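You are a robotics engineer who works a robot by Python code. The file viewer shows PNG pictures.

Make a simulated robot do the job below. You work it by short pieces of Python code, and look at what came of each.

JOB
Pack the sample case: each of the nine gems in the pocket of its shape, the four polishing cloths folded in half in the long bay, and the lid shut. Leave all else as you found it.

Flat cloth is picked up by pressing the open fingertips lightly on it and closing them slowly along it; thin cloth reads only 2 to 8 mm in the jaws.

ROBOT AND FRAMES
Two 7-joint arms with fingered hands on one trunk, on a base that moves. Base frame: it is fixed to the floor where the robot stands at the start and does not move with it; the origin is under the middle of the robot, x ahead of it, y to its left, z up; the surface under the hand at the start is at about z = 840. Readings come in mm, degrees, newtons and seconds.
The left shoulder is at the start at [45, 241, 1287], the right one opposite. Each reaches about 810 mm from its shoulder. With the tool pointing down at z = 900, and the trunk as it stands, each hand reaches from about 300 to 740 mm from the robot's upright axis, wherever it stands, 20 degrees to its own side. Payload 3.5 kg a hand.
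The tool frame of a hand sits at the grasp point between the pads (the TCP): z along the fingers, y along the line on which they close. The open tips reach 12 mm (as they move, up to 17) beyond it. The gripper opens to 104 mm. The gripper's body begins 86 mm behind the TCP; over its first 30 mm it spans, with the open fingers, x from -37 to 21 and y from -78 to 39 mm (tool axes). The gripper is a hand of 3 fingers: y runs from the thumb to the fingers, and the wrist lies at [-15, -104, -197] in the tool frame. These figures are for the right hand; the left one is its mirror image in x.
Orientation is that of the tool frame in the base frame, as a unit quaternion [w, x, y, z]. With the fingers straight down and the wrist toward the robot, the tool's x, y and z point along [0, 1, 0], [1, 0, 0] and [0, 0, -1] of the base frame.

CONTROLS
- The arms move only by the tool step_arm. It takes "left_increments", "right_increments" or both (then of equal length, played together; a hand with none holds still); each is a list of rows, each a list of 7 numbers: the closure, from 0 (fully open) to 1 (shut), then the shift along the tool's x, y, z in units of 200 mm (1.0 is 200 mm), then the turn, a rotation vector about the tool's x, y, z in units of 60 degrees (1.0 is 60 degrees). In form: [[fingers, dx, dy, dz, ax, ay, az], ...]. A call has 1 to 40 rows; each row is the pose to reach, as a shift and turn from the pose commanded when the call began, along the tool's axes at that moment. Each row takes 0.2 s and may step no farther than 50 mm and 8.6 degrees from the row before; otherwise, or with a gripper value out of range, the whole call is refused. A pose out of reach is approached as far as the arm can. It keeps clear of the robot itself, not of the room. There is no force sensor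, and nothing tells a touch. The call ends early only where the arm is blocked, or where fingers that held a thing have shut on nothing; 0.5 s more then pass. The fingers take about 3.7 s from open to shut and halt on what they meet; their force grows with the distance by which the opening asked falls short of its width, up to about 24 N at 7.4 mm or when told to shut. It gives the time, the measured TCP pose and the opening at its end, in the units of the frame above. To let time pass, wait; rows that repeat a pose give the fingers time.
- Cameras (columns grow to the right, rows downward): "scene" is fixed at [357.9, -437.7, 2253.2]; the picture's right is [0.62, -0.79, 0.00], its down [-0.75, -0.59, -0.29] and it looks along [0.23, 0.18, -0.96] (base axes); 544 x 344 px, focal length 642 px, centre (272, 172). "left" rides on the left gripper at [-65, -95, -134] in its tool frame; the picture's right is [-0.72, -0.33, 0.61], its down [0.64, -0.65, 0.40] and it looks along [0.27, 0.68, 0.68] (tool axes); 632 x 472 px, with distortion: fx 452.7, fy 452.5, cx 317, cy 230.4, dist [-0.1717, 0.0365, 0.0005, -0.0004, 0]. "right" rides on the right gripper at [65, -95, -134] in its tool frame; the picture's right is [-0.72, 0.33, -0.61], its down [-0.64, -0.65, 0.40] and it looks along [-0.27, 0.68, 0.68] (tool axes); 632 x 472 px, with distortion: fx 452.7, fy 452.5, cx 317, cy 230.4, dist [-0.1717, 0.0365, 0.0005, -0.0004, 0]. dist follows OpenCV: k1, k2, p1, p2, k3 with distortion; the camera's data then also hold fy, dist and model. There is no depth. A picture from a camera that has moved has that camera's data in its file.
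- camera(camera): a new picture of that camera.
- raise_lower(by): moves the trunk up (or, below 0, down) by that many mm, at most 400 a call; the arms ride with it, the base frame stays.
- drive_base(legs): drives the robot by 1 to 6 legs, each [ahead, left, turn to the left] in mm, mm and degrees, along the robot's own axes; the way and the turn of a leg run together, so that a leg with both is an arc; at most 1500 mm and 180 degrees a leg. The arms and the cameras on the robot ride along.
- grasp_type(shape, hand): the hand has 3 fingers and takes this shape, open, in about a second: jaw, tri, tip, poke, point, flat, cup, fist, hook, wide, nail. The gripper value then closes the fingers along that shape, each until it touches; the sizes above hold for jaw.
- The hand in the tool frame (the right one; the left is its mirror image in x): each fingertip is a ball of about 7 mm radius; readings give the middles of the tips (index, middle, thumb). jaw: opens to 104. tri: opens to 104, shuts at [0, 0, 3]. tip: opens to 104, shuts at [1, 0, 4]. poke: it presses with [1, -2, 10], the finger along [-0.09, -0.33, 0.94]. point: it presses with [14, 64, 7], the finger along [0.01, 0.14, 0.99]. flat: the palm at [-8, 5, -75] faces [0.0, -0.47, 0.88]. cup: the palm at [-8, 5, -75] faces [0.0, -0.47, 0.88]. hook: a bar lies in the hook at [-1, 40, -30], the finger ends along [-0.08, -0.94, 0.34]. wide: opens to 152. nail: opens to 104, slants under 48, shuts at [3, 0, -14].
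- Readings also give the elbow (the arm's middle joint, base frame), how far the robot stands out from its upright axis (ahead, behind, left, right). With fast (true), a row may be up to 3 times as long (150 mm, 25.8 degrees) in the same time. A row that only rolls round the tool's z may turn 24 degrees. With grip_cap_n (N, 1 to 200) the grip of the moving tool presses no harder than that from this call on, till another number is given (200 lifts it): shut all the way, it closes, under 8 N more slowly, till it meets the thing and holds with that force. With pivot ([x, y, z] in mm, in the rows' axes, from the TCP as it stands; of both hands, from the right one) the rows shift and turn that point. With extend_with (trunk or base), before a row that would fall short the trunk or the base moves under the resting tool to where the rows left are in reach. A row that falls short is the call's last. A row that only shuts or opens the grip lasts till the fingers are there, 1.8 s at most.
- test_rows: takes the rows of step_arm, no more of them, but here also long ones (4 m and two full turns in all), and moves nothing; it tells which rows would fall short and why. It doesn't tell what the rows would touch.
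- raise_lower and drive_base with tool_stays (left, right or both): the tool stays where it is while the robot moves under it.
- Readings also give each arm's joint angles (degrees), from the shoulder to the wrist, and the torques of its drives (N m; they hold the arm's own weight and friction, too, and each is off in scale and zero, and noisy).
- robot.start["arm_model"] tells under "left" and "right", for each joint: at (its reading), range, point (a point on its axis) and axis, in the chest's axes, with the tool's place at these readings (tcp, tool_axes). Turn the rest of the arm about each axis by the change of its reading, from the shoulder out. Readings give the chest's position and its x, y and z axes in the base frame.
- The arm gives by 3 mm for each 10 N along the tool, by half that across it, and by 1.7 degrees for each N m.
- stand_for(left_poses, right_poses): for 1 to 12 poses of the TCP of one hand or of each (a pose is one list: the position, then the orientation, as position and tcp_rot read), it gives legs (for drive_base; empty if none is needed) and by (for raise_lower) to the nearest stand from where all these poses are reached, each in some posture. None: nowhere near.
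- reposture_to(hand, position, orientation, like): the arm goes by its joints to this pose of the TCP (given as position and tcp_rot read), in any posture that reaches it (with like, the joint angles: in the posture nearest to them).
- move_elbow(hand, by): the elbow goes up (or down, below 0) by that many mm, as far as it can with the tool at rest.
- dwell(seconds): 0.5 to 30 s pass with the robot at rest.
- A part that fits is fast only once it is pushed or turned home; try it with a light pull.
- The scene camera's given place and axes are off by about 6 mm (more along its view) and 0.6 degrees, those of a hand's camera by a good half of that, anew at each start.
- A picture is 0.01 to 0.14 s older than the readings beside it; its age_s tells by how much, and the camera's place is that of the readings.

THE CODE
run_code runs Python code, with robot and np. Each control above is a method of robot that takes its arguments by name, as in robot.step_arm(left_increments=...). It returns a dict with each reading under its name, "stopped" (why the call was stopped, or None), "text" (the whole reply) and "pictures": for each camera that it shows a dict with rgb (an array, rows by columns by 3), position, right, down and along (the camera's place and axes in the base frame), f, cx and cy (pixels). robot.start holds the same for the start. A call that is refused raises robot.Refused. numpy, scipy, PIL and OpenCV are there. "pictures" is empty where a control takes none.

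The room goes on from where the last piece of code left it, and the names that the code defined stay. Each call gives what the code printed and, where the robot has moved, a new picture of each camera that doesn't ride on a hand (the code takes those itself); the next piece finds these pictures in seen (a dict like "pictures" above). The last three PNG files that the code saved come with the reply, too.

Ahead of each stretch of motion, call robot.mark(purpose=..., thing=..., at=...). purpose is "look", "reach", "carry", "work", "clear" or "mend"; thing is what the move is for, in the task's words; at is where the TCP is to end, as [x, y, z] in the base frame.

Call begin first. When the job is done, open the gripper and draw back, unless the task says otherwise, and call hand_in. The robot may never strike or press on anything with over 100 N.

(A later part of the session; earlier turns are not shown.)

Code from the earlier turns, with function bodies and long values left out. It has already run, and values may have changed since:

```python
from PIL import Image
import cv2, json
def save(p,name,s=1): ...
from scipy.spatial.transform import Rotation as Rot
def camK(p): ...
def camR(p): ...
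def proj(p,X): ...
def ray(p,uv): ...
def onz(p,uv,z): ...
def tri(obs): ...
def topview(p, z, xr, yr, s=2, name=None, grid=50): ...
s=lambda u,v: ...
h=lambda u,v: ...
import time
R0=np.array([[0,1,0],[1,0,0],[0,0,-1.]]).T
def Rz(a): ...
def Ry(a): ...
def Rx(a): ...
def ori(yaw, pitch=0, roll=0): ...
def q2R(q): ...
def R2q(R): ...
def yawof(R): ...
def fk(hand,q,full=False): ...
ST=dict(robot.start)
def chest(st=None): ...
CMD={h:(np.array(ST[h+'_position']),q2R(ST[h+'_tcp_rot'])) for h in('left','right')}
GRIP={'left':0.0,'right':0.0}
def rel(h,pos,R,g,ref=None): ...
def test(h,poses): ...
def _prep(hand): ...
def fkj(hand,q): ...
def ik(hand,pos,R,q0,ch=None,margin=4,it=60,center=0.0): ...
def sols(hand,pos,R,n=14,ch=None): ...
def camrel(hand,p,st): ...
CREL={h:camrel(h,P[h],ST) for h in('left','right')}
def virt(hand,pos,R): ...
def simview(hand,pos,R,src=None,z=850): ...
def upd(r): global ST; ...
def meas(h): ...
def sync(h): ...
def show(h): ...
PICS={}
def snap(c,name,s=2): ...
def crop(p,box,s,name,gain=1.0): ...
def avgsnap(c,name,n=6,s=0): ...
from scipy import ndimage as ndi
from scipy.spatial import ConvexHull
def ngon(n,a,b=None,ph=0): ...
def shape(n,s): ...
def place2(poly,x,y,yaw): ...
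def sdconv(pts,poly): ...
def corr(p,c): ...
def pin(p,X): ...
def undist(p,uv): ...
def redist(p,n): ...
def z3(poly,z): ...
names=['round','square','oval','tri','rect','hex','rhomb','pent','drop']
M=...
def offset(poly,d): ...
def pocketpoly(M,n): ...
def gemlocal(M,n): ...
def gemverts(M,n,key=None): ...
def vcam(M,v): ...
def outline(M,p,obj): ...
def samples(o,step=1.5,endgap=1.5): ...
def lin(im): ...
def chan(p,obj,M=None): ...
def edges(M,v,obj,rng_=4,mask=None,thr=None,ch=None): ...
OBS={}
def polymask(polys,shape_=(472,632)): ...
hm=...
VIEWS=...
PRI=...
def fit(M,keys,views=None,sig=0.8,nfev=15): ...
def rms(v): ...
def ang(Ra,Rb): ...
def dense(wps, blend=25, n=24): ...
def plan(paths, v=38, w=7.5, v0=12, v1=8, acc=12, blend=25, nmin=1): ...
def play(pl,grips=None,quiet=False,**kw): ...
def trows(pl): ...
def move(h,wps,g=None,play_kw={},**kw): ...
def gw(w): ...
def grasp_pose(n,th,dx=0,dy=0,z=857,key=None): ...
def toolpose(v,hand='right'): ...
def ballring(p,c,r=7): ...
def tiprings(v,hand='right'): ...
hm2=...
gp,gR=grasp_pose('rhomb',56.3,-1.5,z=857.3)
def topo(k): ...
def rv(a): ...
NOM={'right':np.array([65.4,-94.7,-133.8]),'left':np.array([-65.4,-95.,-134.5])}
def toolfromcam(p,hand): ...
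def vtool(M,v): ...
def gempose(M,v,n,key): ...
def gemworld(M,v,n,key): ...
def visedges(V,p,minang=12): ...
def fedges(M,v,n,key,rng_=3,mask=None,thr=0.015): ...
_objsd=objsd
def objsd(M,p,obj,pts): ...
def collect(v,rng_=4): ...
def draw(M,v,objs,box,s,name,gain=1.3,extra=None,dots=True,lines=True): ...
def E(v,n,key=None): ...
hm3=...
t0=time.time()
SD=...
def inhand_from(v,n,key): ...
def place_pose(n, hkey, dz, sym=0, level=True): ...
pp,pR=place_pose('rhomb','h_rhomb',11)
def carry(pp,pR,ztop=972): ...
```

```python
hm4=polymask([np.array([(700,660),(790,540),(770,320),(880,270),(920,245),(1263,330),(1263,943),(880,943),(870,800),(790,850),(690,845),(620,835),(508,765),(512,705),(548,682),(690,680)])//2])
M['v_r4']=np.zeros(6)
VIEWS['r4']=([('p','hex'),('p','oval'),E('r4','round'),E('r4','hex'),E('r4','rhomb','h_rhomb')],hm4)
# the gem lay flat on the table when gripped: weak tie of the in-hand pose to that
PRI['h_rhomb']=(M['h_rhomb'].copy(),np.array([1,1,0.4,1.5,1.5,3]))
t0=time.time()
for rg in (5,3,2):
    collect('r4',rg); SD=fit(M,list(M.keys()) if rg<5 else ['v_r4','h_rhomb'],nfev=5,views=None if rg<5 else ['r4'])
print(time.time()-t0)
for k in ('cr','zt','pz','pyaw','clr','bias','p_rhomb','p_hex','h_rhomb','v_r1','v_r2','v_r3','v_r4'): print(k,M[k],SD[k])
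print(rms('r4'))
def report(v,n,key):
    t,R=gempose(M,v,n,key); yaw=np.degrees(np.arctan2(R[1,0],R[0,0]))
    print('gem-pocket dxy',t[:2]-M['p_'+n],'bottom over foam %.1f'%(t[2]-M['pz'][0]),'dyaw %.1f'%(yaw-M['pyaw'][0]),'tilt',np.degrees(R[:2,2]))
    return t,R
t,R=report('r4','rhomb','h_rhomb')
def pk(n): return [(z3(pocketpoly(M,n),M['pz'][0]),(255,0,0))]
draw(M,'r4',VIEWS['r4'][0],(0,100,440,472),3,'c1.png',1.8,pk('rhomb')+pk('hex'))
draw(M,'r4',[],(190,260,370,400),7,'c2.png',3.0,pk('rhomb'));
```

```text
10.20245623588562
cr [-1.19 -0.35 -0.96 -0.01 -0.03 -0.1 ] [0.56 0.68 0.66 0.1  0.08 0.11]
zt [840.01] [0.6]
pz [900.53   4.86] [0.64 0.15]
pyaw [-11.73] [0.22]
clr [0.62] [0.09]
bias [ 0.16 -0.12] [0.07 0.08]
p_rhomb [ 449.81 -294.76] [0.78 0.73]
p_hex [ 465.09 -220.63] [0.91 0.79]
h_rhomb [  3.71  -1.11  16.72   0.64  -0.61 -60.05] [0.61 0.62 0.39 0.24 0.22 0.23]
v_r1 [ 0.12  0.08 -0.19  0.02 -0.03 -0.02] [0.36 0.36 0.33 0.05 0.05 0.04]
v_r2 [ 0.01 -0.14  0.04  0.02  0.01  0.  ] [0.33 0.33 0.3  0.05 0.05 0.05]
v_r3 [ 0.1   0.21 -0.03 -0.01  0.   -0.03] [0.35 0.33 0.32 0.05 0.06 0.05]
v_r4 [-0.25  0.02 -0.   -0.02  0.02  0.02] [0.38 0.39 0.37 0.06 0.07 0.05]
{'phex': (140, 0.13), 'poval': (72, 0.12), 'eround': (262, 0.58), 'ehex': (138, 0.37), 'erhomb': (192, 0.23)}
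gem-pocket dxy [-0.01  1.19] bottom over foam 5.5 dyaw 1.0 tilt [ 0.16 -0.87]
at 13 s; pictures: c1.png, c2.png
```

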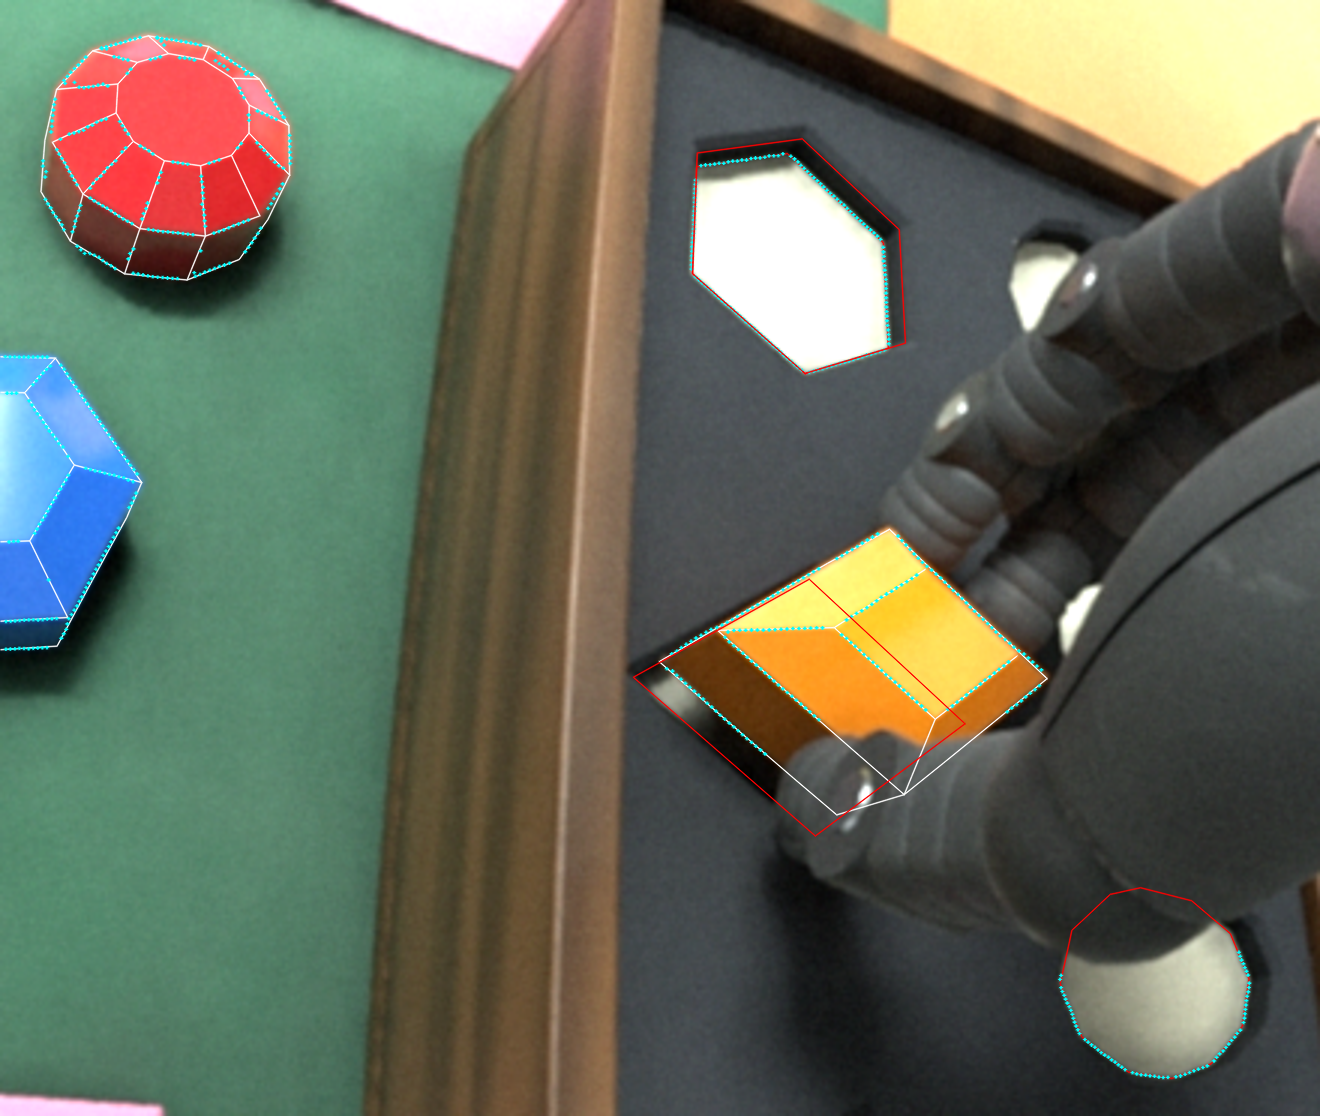

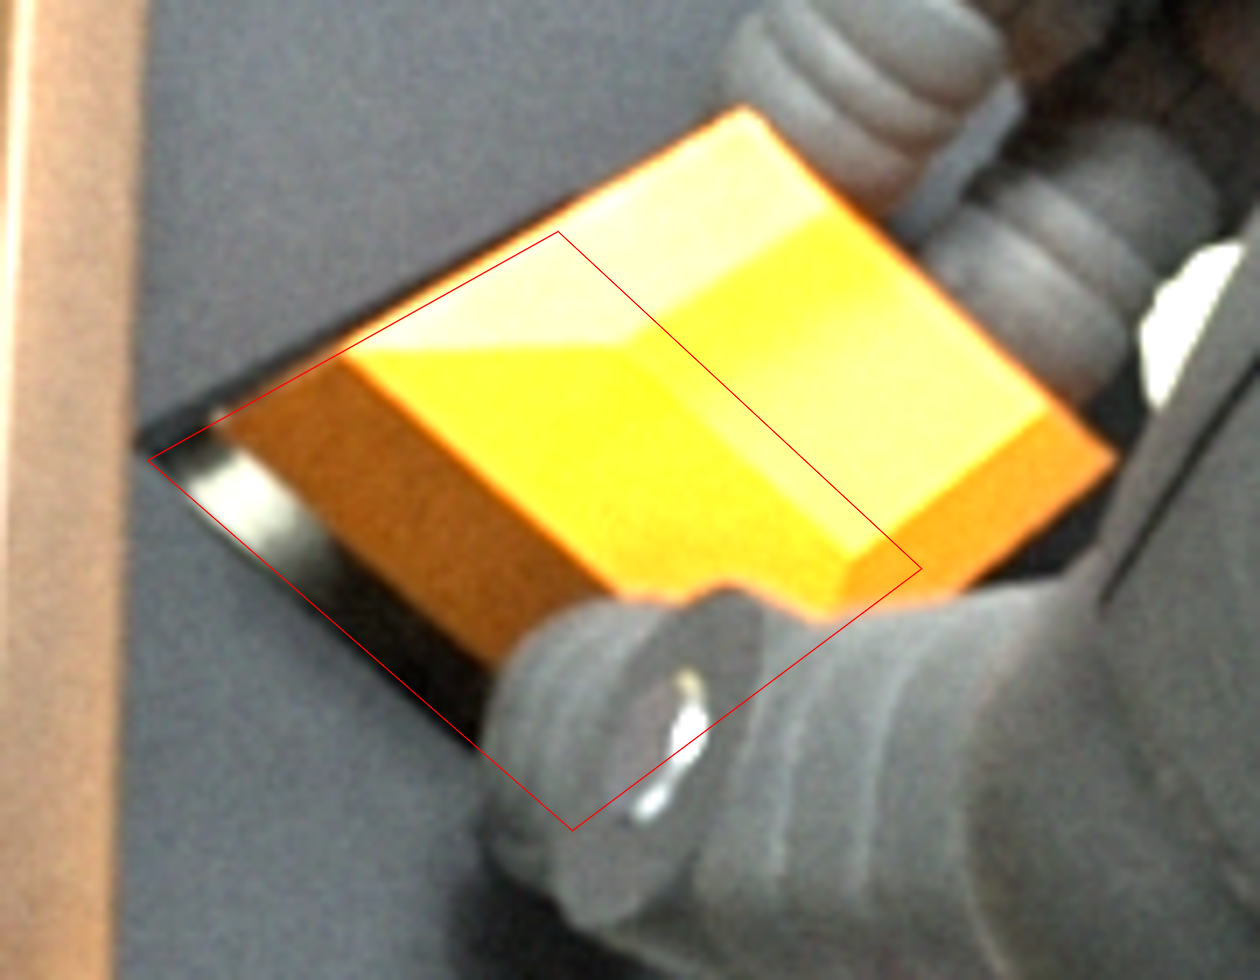

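```python
def gcrop(p,box,s,name,gam=0.5,lo=0,hi=255):
    im=(np.clip((np.array(p['rgb']).astype(float)-lo)/(hi-lo),0,1)**gam*255).astype(np.uint8)
    Image.fromarray(im).crop(box).resize(((box[2]-box[0])*s,(box[3]-box[1])*s),Image.BICUBIC).save(name)
p=avgsnap('right','r4',10)
gcrop(p,(205,125,325,240),10,'c1.png',0.8,5,90)
gcrop(p,(340,390,445,472),10,'c2.png',0.8,5,90)
gcrop(PICS['r2'],(440,380,600,472),8,'c3.png',0.8,5,110)
```

```text
at 13 s; pictures: c1.png, c2.png, c3.png
```

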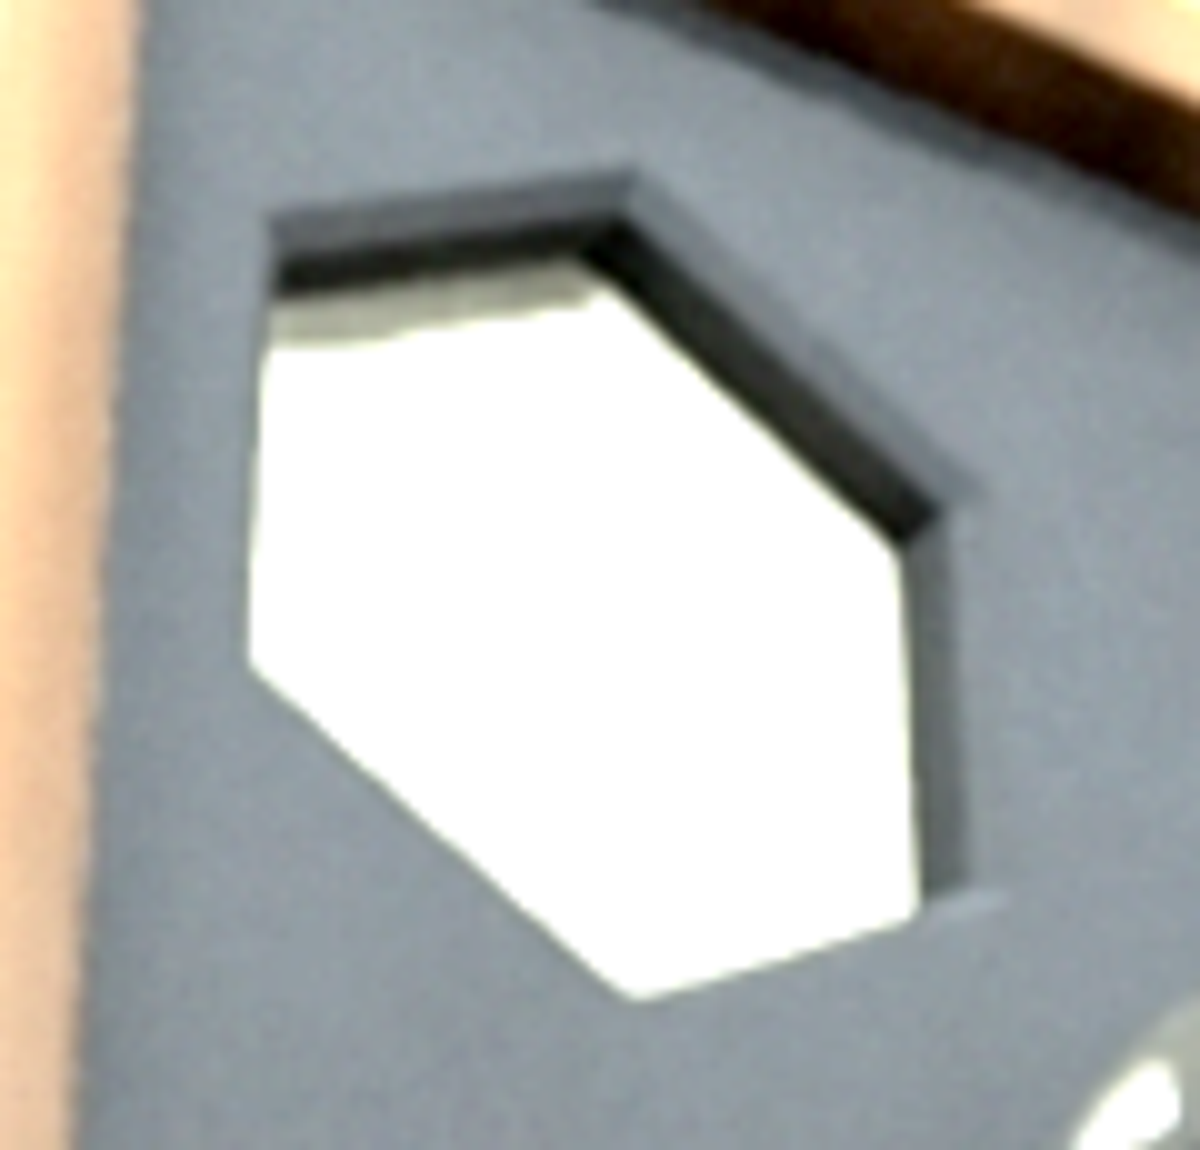

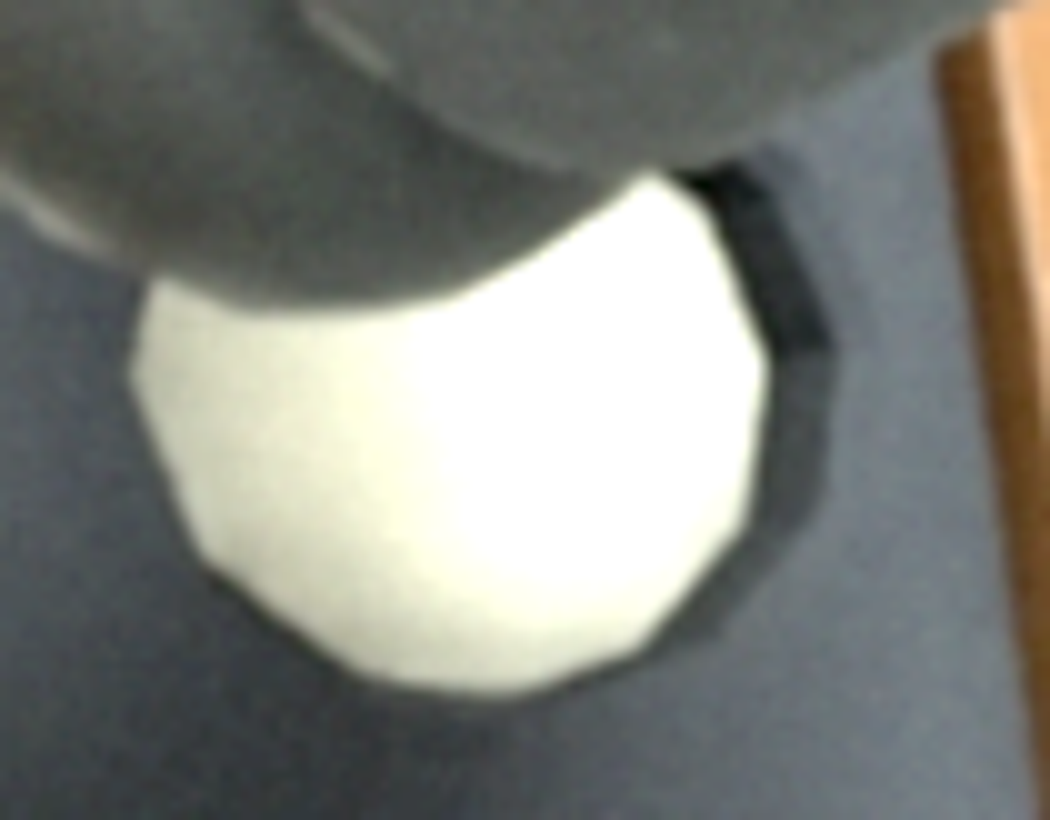

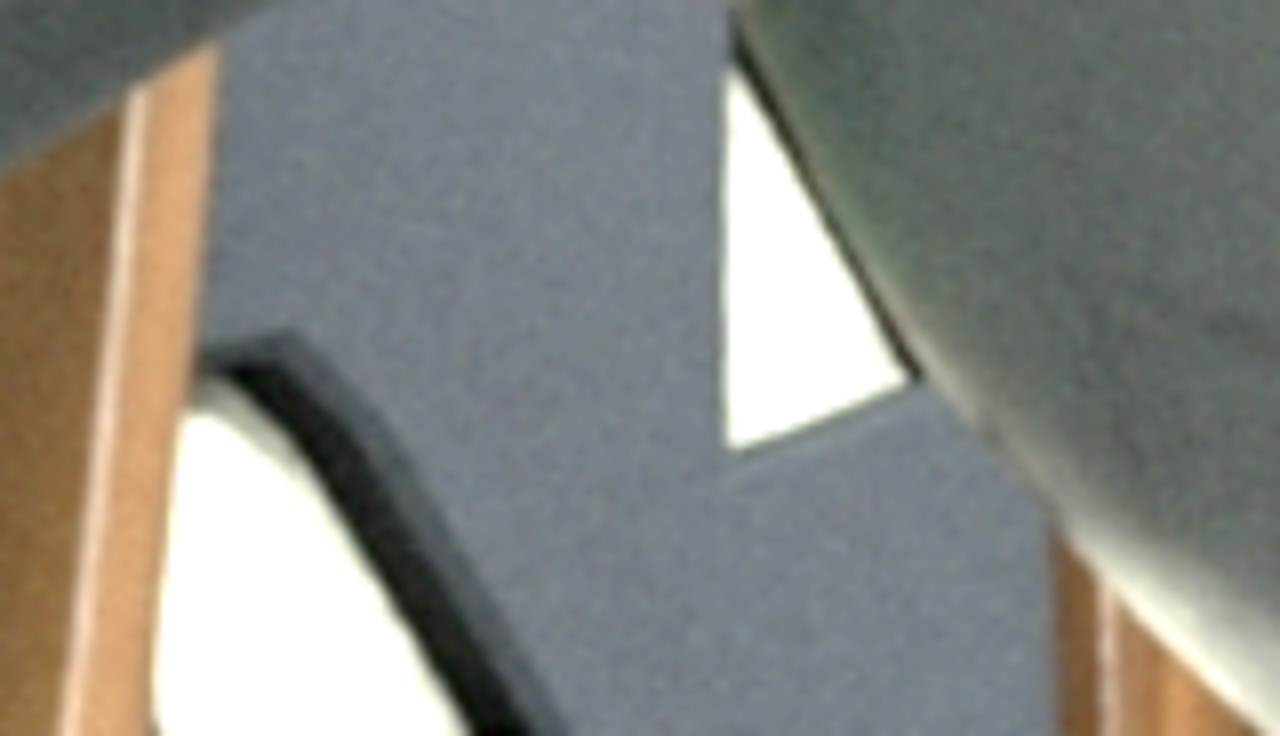

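```python
def seat_pose(v,n,key,dz,sym=0,hand='right',level=True):
    t,R=gempose(M,v,n,key); yaw=np.degrees(np.arctan2(R[1,0],R[0,0]))
    D=Rz(M['pyaw'][0]+sym)@R.T if level else Rz(M['pyaw'][0]+sym-yaw)
    cp_,cR_=PICS[v]['cmd'][hand]
    return np.array([*M['p_'+n],M['pz'][0]-M['pz'][1]+dz])+D@(cp_-t),D@cR_
sp,sR=seat_pose('r4','rhomb','h_rhomb',1.2,level=False); print(sp,yawof(sR))
play({'right':[(sp+[0,0,6.5],sR),(sp+[0,0,3],sR),(sp,sR)]})
p=avgsnap('right','r5',3)
M['v_r5']=np.zeros(6); M['h_rhomb5']=M['h_rhomb'].copy(); PRI['h_rhomb5']=(M['h_rhomb'].copy(),np.array([1,1,1,2,2,3]))
VIEWS['r5']=([('p','hex'),('p','oval'),E('r5','round'),E('r5','hex'),E('r5','rhomb','h_rhomb5')],hm4)
for rg in (4,2): collect('r5',rg); fit(M,['v_r5','h_rhomb5'],['r5'])
print(M['h_rhomb'],M['h_rhomb5'],M['v_r5']); report('r5','rhomb','h_rhomb5')
gcrop(p,(190,260,370,400),6,'c2.png',0.6)
```

```text
[ 452.89 -297.22  914.13] 47.96067085456107
right t=14.1 pos [ 452.6 -297.1  915. ] yaw 47.9 z-axis [   0.1    0.2 -100. ] w 24.6 q [ 53.  67. -71. 100.  85. -38. -23.] stopped: None
   err [-0.3  0.1  0.9] 0.2 deg tips [[6.6, 19.0, 3.5], [-10.8, 17.4, 3.4], [-0.1, -21.0, 2.8]]
[  3.71  -1.11  16.72   0.64  -0.61 -60.05] [  3.2   -0.09  17.63   0.42  -1.48 -60.12] [-0.47 -0.07 -0.08 -0.01  0.01  0.03]
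gem-pocket dxy [0.55 0.36] bottom over foam -3.8 dyaw -0.4 tilt [-0.61 -1.41]
at 14 s; pictures: scene, c2.png
```

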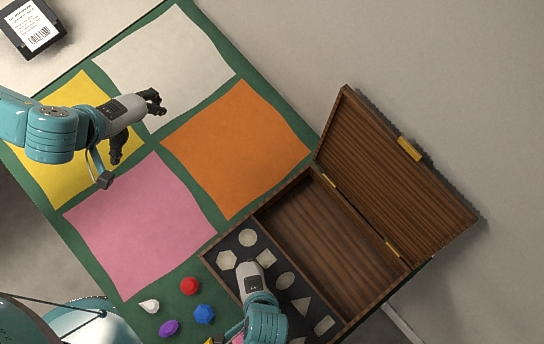

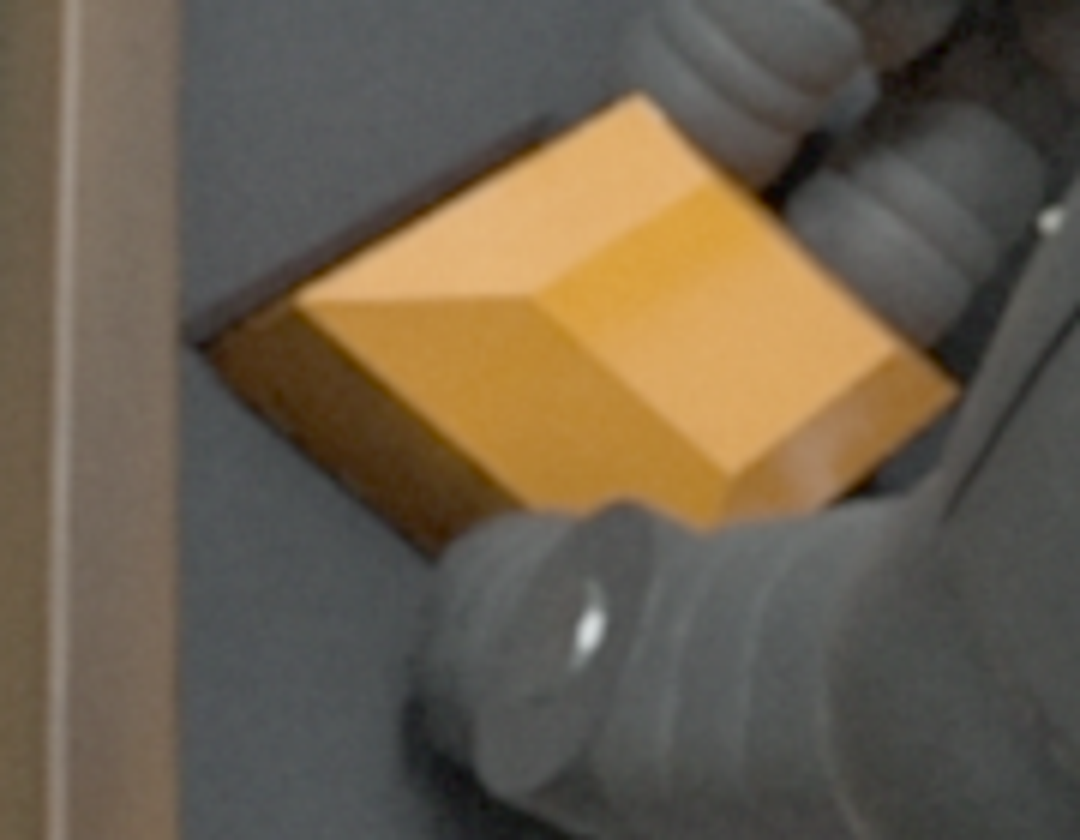

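```python
def ontoolx(v,uv,x):
    p=vcam(M,v); tp,tR=vtool(M,v); o=tR.T@(p['position']-tp); d=tR.T@ray(p,uv)[0]; return o+d*(x-o[0])/d[0]
for v,pts in (('r3',[((637,480),14),((718,395),16),((565,735),10),((690,790),6),((800,340),8)]),('r2',[((655,450),13),((735,368),15),((552,778),10)])):
    print(v,[ontoolx(v,h(*a),x).round(1) for a,x in pts])
# case corners
def T2(X): X=np.atleast_2d(X); return np.c_[X[:,:2]@Rz(M['pyaw'][0])[:2,:2],X[:,2:]]
def B2(U): U=np.atleast_2d(np.array(U,float)); return np.c_[U[:,:2]@Rz(M['pyaw'][0])[:2,:2].T,U[:,2:]]
C={v:vcam(M,v) for v in ('r0','r1','r3','r4','s1')}
for nm,ob in {'front left outer top':[(C['r1'],(232.5,55.3)),(C['r4'],h(418,145)),(C['r3'],h(1051,157)),(C['s1'],(197.3,255))],
 'front left inner top':[(C['r1'],(240.8,62)),(C['r4'],h(444,178)),(C['s1'],(202.5,255.3))],
 'front left bottom':[(C['r1'],(201,97.5)),(C['r4'],h(311,298))],
 'far left outer top':[(C['r0'],h(288,224)),(C['r1'],h(863,249)),(C['s1'],s(935,487))],
 'far right outer top':[(C['r0'],h(563,547)),(C['s1'],s(1236,812))],
 'divider left':[(C['r0'],h(88,333)),(C['r1'],h(676,195)),(C['s1'],s(757,648))]}.items():
    X,e=tri([(a,np.array(b)) for a,b in ob]); print(nm,X,T2(X)[0],np.abs(e).max())
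print('front right inner/outer at 917',T2(onz(C['r0'],[(127.5,434),(127,445.5)],917)))
for n in names: print(n,T2(np.r_[M['p_'+n],0])[0,:2], T2(np.r_[M['g_'+n][:2],0])[0,:2] if 'g_'+n in M else None)
```

```text
r3 [array([14. , 29.3, -7. ]), array([ 16. ,  38.7, -30. ]), array([ 10. , -31.9, -16.1]), array([  6. , -44.6, -47. ]), array([  8. ,  59.8, -39. ])]
r2 [array([13. , 40.3, -6.3]), array([ 15. ,  48.7, -30.3]), array([ 10., -40., -18.])]
front left outer top [ 435.01 -168.77  910.73] [460.24 -76.78 910.73] 0.8679652426473865
front left inner top [ 440.81 -177.98  911.98] [467.79 -84.62 911.98] 1.2677606695181112
front left bottom [ 433.44 -170.38  843.36] [459.03 -78.67 843.36] 0.17152170392557764
far left outer top [ 743.32 -236.74  915.66] [775.93 -80.63 915.66] 1.8039398870451748
far right outer top [ 685.02 -543.28  905.7 ] [ 781.18 -392.63  905.7 ] 0.5495918798564503
divider left [ 571.47 -206.4   908.72] [601.5  -85.87 908.72] 0.9872345786415053
front right inner/outer at 917 [[ 466.55 -384.02  917.  ]
 [ 457.82 -391.9   917.  ]]
round [ 566.2  -113.81] [ 406.57 -104.69]
square [ 566.11 -174.43] None
oval [ 566.29 -235.09] [ 316.78 -146.16]
tri [ 559.92 -295.71] [ 352.97 -232.31]
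rect [ 566.17 -356.56] [ 297.47 -307.07]
hex [ 500.24 -121.44] [ 392.51 -171.23]
rhomb [ 500.35 -197.13] [ 366.72 -343.75]
pent [ 498.15 -272.98] [ 416.06 -266.31]
drop [ 491.86 -348.86] [319.18 -86.94]
at 14 s; pictures: none, as the robot has not moved
```

```python
PY=M['pyaw'][0]
seq={'hex':(33,PY+60),'oval':(73.4,PY+90),'tri':(25,PY),'rect':(-26.3,PY+90),'rect ':(-26.3,PY-90),'rect  ':(153.7,PY+90),'drop':(55,PY-61),'pent':(-103.2,PY-72),'round':(-59,-59)}
for n,(a,b) in seq.items():
    k=n.strip(); g=M['g_'+k]; q=M['p_'+k]
    t=test('right',[((453,-297,975),ori(48)),((g[0],g[1],975),ori((48+a)/2)),((g[0],g[1],930),ori(a)),((g[0],g[1],857),ori(a)),((g[0],g[1],930),ori(a)),((q[0],q[1],960),ori(b)),((q[0],q[1],914),ori(b))])
    print(n,t.split('\n')[0])
```

```text
hex every row is in reach
oval every row is in reach
tri every row is in reach
rect right hand would fall short: row 2, 3, 4, 5, 6 (row 2: joint 4 at its end (1 is at the shoulder); short by 46.0 mm and 7.0 degrees; another posture of the arm reaches the last pose; with extend_with the robot looks for a place from which the rows are in reach)
rect  right hand would fall short: row 2, 3, 4, 5, 6 (row 2: joint 4 at its end (1 is at the shoulder); short by 46.0 mm and 7.0 degrees; another posture of the arm reaches the last pose; with extend_with the robot looks for a place from which the rows are in reach)
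rect   every row is in reach
drop right hand would fall short: row 2 (row 2: joint 4 at its end (1 is at the shoulder); short by 12.0 mm and 0.0 degrees; another posture of the arm reaches the last pose; with extend_with the robot looks for a place from which the rows are in reach)
pent every row is in reach
round every row is in reach
at 14 s; pictures: scene
```

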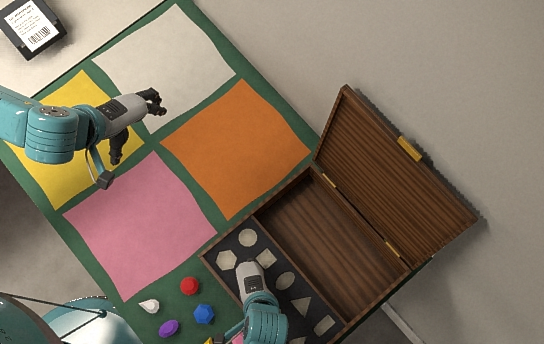

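```python
def release(w,thing):
    p0,Rc=CMD['right']
    robot.mark(purpose='clear',thing=thing,at=(p0+[0,0,30]).round().tolist())
    play({'right':[(p0,Rc)]},{'right':gw(w)},quiet=True); print('released',ST['right_gripper_width'],ST['right_fingertips'])
def reach(gp,gR,w,thing,ztop=958,ztop2=None,via=None):
    p0,Rc=CMD['right']; ztop2=ztop2 or ztop
    robot.mark(purpose='reach',thing=thing,at=gp.round().tolist())
    wps=[(np.r_[p0[:2],ztop],Rc)]+(via or [])+[(np.r_[gp[:2],ztop2],gR),(gp,gR)]
    pl=plan({'right':wps},blend=[20]+[30]*len(via or [])+[45],v0=10,v1=6,acc=10,v=35); t=trows(pl)
    if 'short' in t: print('NOT MOVED',t); return False
    n=len(pl['right']); g=np.full(n,gw(w)); g[:2]=GRIP['right']
    r=play(pl,{'right':g}); return not r['stopped']
def grip(cap=8):
    r=play({'right':[CMD['right']]},{'right':1.0},grip_cap_n=cap)
ZG=857.3
release(38,'rhombus gem')
gp,gR=grasp_pose('hex',0,2.3,1.0,z=ZG); print(gp,yawof(gR))
if reach(gp,gR,52,'hexagon gem'):
    p=avgsnap('right','r6',3,2)
```

```text
released 41.3 [[5.6, 25.8, 4.1], [-10.6, 27.4, 4.0], [0.4, -28.8, 2.5]]
[ 349.09 -244.99  857.3 ] 32.71029354764914
right t=18.0 pos [ 348.2 -245.1  856.8] yaw 32.6 z-axis [  -0.1   -0.2 -100. ] w 51.2 q [ 33.  70. -73. 122.  24. -36.  42.] stopped: None
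   err [-0.9 -0.1 -0.5] 0.1 deg tips [[6.1, 33.1, 4.4], [-11.0, 33.3, 4.5], [0.1, -33.9, 2.5]]
at 18 s; pictures: scene, r6.png
```

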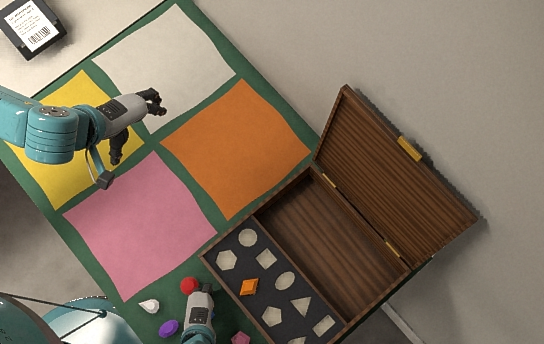

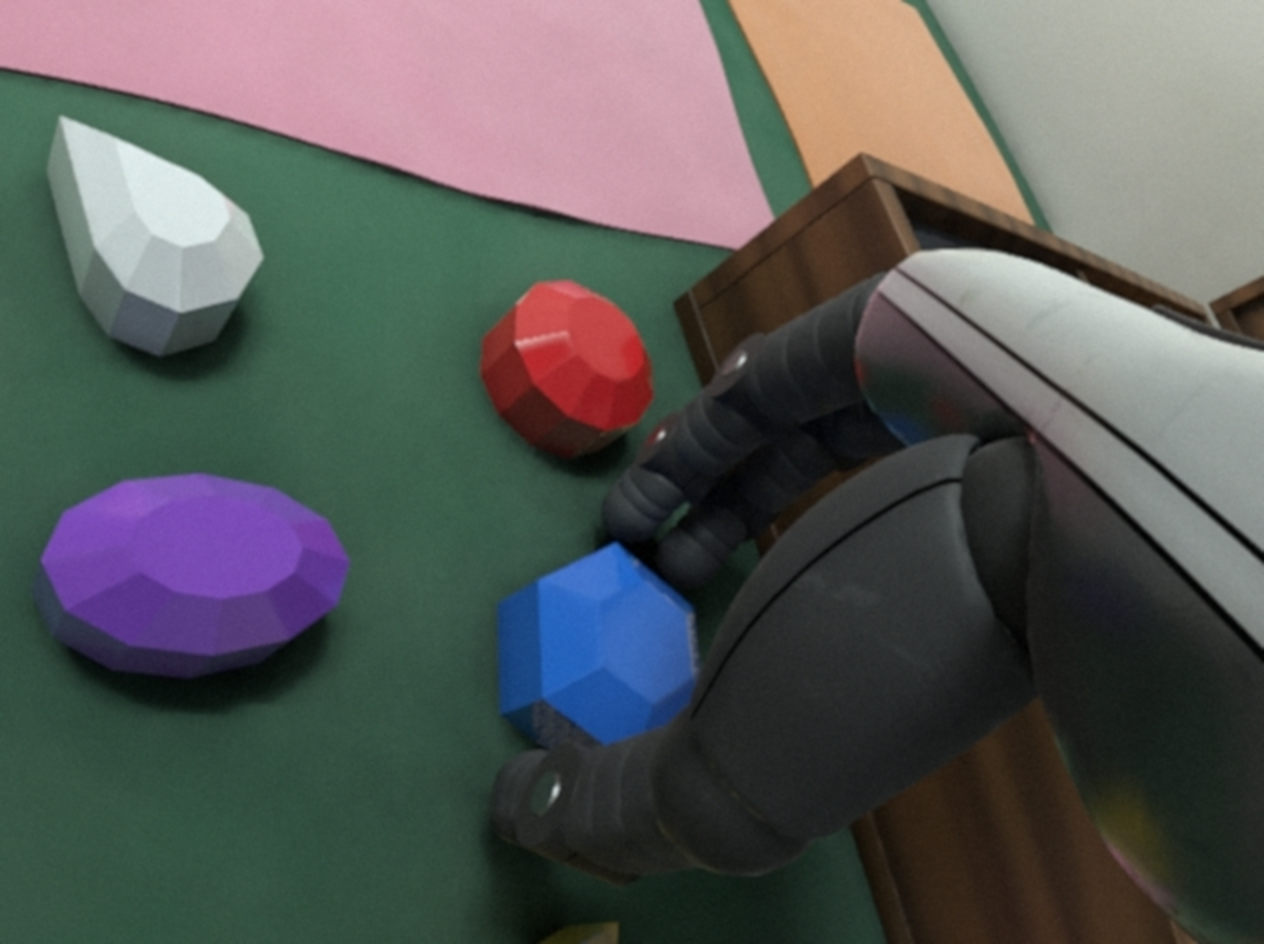

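```python
def handmask(v,fingers=False):
    tp,tR=vtool(M,v); p=vcam(M,v); tips=np.array(PICS[v]['st']['right_fingertips']); th=tips[2]; polys=[]
    def cap(a,ra,b,rb):
        q=np.r_[proj(p,ballring(p,tp+tR@a,ra)),proj(p,ballring(p,tp+tR@b,rb))]; polys.append(q[ConvexHull(q).vertices])
    ip=th+[0,-10.5,-19]; cap(th,8.5,ip,12.5); cap(ip,12.5,th+[-3,-18,-45],13)
    if fingers:
        for t in tips[:2]: cap(t,8,t+[0,10.5,-11],10); cap(t+[0,10.5,-11],10,t+[1,19,-34],11)
    polys.append(np.array([(685,700),(698,655),(745,565),(810,495),(770,320),(880,270),(920,245),(1263,330),(1263,943),(1170,930),(1090,830),(1025,690),(860,830),(760,885),(680,860),(640,780)])/2)
    return polymask(polys)
def inview(v,X,mask,frac=0.4):
    uv=proj(vcam(M,v),X); ok=(uv[:,0]>2)&(uv[:,0]<629)&(uv[:,1]>2)&(uv[:,1]<469)
    ok[ok]=~mask[uv[ok,1].astype(int),uv[ok,0].astype(int)]; return ok.mean()>=frac
ONTABLE=['round','oval','tri','rect','hex','pent','drop']; SEATED=['rhomb']
def gripfit(v,n):
    M['v_'+v]=np.zeros(6); mk=handmask(v); key='g_'+n+'2'; M[key]=M['g_'+n].copy()
    if n in ONTABLE: ONTABLE.remove(n)
    others=[E(v,k) for k in ONTABLE if inview(v,gemverts(M,k),handmask(v,True),0.7)]
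    VIEWS[v]=(others+[E(v,n,key)],mk)
    for rg in (8,5,3,2): collect(v,rg); fit(M,[key,'v_'+v],[v])
    M['h_'+n]=inhand_from(v,n,key); PRI['h_'+n]=(M['h_'+n].copy(),np.array([1,1,0.4,1.5,1.5,3]))
    print('moved by',M[key]-M['g_'+n],'in hand',M['h_'+n],'view',M['v_'+v],rms(v))
    draw(M,v,VIEWS[v][0],(0,30,420,450),3,'c1.png',1.5)
grip()
avgsnap('right','r7',3); gripfit('r7','hex')
```

```text
right t=19.4 pos [ 348.3 -245.3  857.1] yaw 32.6 z-axis [  -0.    -0.4 -100. ] w 34.6 q [ 33.  70. -73. 122.  24. -36.  42.] stopped: None
   err [-0.8 -0.3 -0.2] 0.3 deg tips [[6.3, 24.6, 3.7], [-10.8, 25.7, 3.6], [-0.1, -24.8, 2.8]]
moved by [ 0.05 -0.35  0.31] in hand [-2.38  0.14 16.51  0.28 -0.23  0.39] view [-0.38  0.68 -0.54  0.1  -0.11  0.03] {'eround': (212, 0.39), 'eoval': (418, 0.45), 'edrop': (329, 0.88), 'ehex': (189, 0.44)}
at 19 s; pictures: scene, c1.png
```

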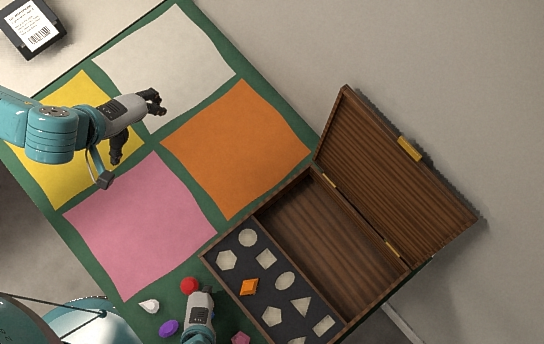

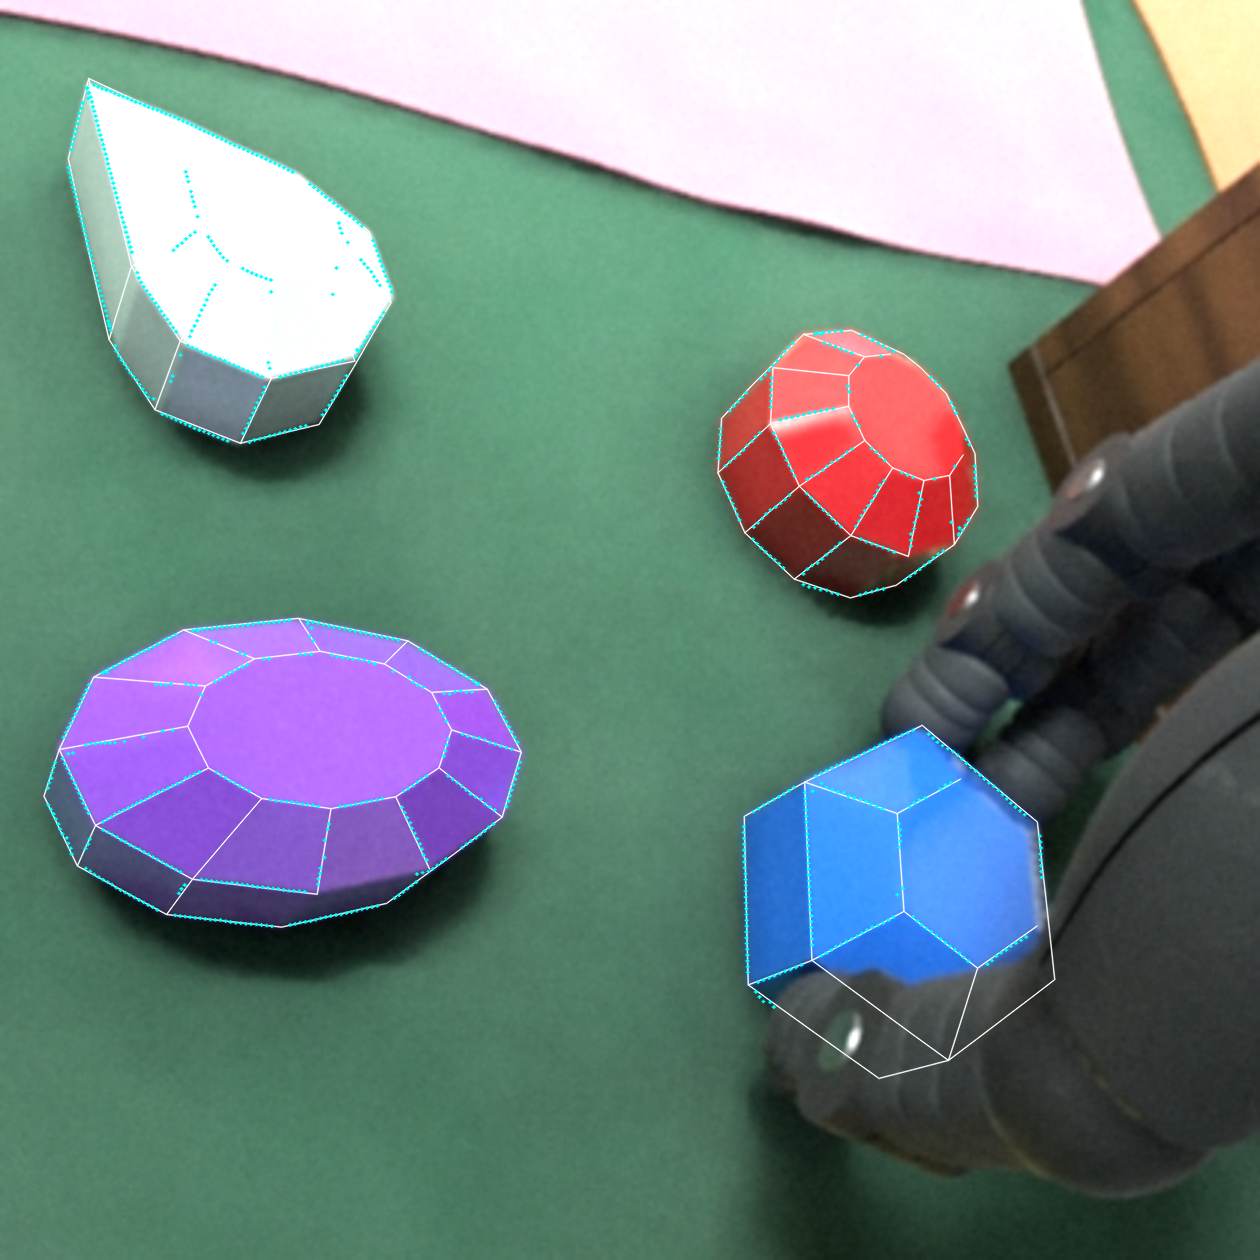

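```python
M['s_drop']=np.r_[M['s_drop'][:3],0.0]
def gemlocal(M,n):
    b=shape(n,M['s_'+n]); h1,h2,k=M['gh']; c=b.mean(0) if n!='drop' else np.array([M['s_drop'][3],0])
    return np.r_[z3(b,0),z3(b,h1),z3(c+(b-c)*k,h1+h2)]
M['s_drop'][3]=2.0
for rg in (5,3,2): collect('r7',rg); fit(M,['s_drop','g_drop'],['r7','r1','r2','r0','s1'])
print(M['s_drop'],rms('r7'))
del VIEWS['r5']
for k in [k for k in OBS if k[0]=='r5']: del OBS[k]
for k in ('v_r5','h_rhomb5'): del M[k]
SD=fit(M,list(M.keys()),nfev=4)
for k in ('cr','zt','pz','pyaw','clr','p_hex','g_drop','g_oval'): print(k,M[k],SD[k])
M['h_hex']=inhand_from('r7','hex','g_hex2'); PRI['h_hex']=(M['h_hex'].copy(),np.array([1,1,0.4,1.5,1.5,3]))
def hoverfit(v,n,sym):
    M['v_'+v]=np.zeros(6); mk=handmask(v); mk2=handmask(v,True)
    gm=polymask([(lambda q:q[ConvexHull(q).vertices])(proj(vcam(M,v),gemworld(M,v,n,'h_'+n)))]); gm=ndi.binary_dilation(gm,iterations=5)
    for k in SEATED:
        if 'q_'+k not in M: M['q_'+k]=np.r_[M['p_'+k],M['pyaw'][0]]
        q=proj(vcam(M,v),gemworld(M,v,k,'q_'+k))
        if (q>-5000).all(): gm|=ndi.binary_dilation(polymask([q[ConvexHull(q).vertices]]),iterations=4)
    ps=[('p',k) for k in names if k not in SEATED and k!=n and inview(v,z3(pocketpoly(M,k),900),mk2|gm,0.5)]
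    gs=[E(v,k) for k in ONTABLE if inview(v,gemverts(M,k),mk2,0.7) and vcam(M,v)['position']@Rz(PY)[:,0]<440]
    VIEWS[v]=(ps+gs+[E(v,n,'h_'+n)],mk)
    for rg in (5,3,2):
        collect(v,rg)
        for o in ps: OBS[v,o]=edges(M,v,o,max(rg,2.5),mk2|gm)
        for o in gs: OBS[v,o]=fedges(M,v,o[1],o[2],rg,mk2|gm)
        fit(M,['h_'+n,'v_'+v],[v])
    print('in hand',M['h_'+n],'view',M['v_'+v],rms(v)); report(v,n,'h_'+n)
    draw(M,v,VIEWS[v][0],(0,30,450,472),3,'c1.png',1.9,pk(n))
def carry_gem(n,sym,thing,ztop=965):
    pp,pR=place_pose(n,'h_'+n,11.5,sym); print(pp,yawof(pR))
    robot.mark(purpose='carry',thing=thing,at=(pp-[0,0,10]).round().tolist())
    return carry(pp,pR,ztop)
carry_gem('hex',60,'hexagon gem')
avgsnap('right','r8',4); hoverfit('r8','hex',60)
```

```text
[31.17 15.14 60.81  4.13] {'eround': (212, 0.39), 'eoval': (418, 0.45), 'edrop': (353, 0.7), 'ehex': (189, 0.44)}
cr [-0.97 -0.16 -0.81  0.02 -0.08 -0.17] [0.52 0.65 0.64 0.09 0.07 0.09]
zt [839.92] [0.57]
pz [900.55   4.91] [0.63 0.14]
pyaw [-11.82] [0.21]
clr [0.65] [0.09]
p_hex [ 465.91 -220.73] [0.73 0.65]
g_drop [ 295.69 -149.89  116.64] [0.8  0.71 0.2 ]
g_oval [ 281.21 -207.42  -16.86] [0.72 0.66 0.16]
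[ 463.67 -218.86  923.68] 47.907997186775866
right t=21.9 pos [ 463.2 -219.2  923.6] yaw 47.9 z-axis [  -0.3   -0.3 -100. ] w 34.6 q [ 56.  58. -73. 104.  69. -43.  -3.] stopped: None
   err [-0.5 -0.3 -0.1] 0.2 deg tips [[6.3, 24.6, 3.7], [-10.8, 25.7, 3.6], [-0.1, -24.8, 2.8]]
in hand [-3.29 -0.33 16.32 -0.22  0.62  0.29] view [-0.57  0.04  0.19 -0.02  0.04  0.05] {'eround': (223, 0.35), 'ehex': (184, 0.26)}
gem-pocket dxy [-0.35 -0.24] bottom over foam 5.7 dyaw 60.1 tilt [0.53 0.96]
at 22 s; pictures: scene, c1.png
```

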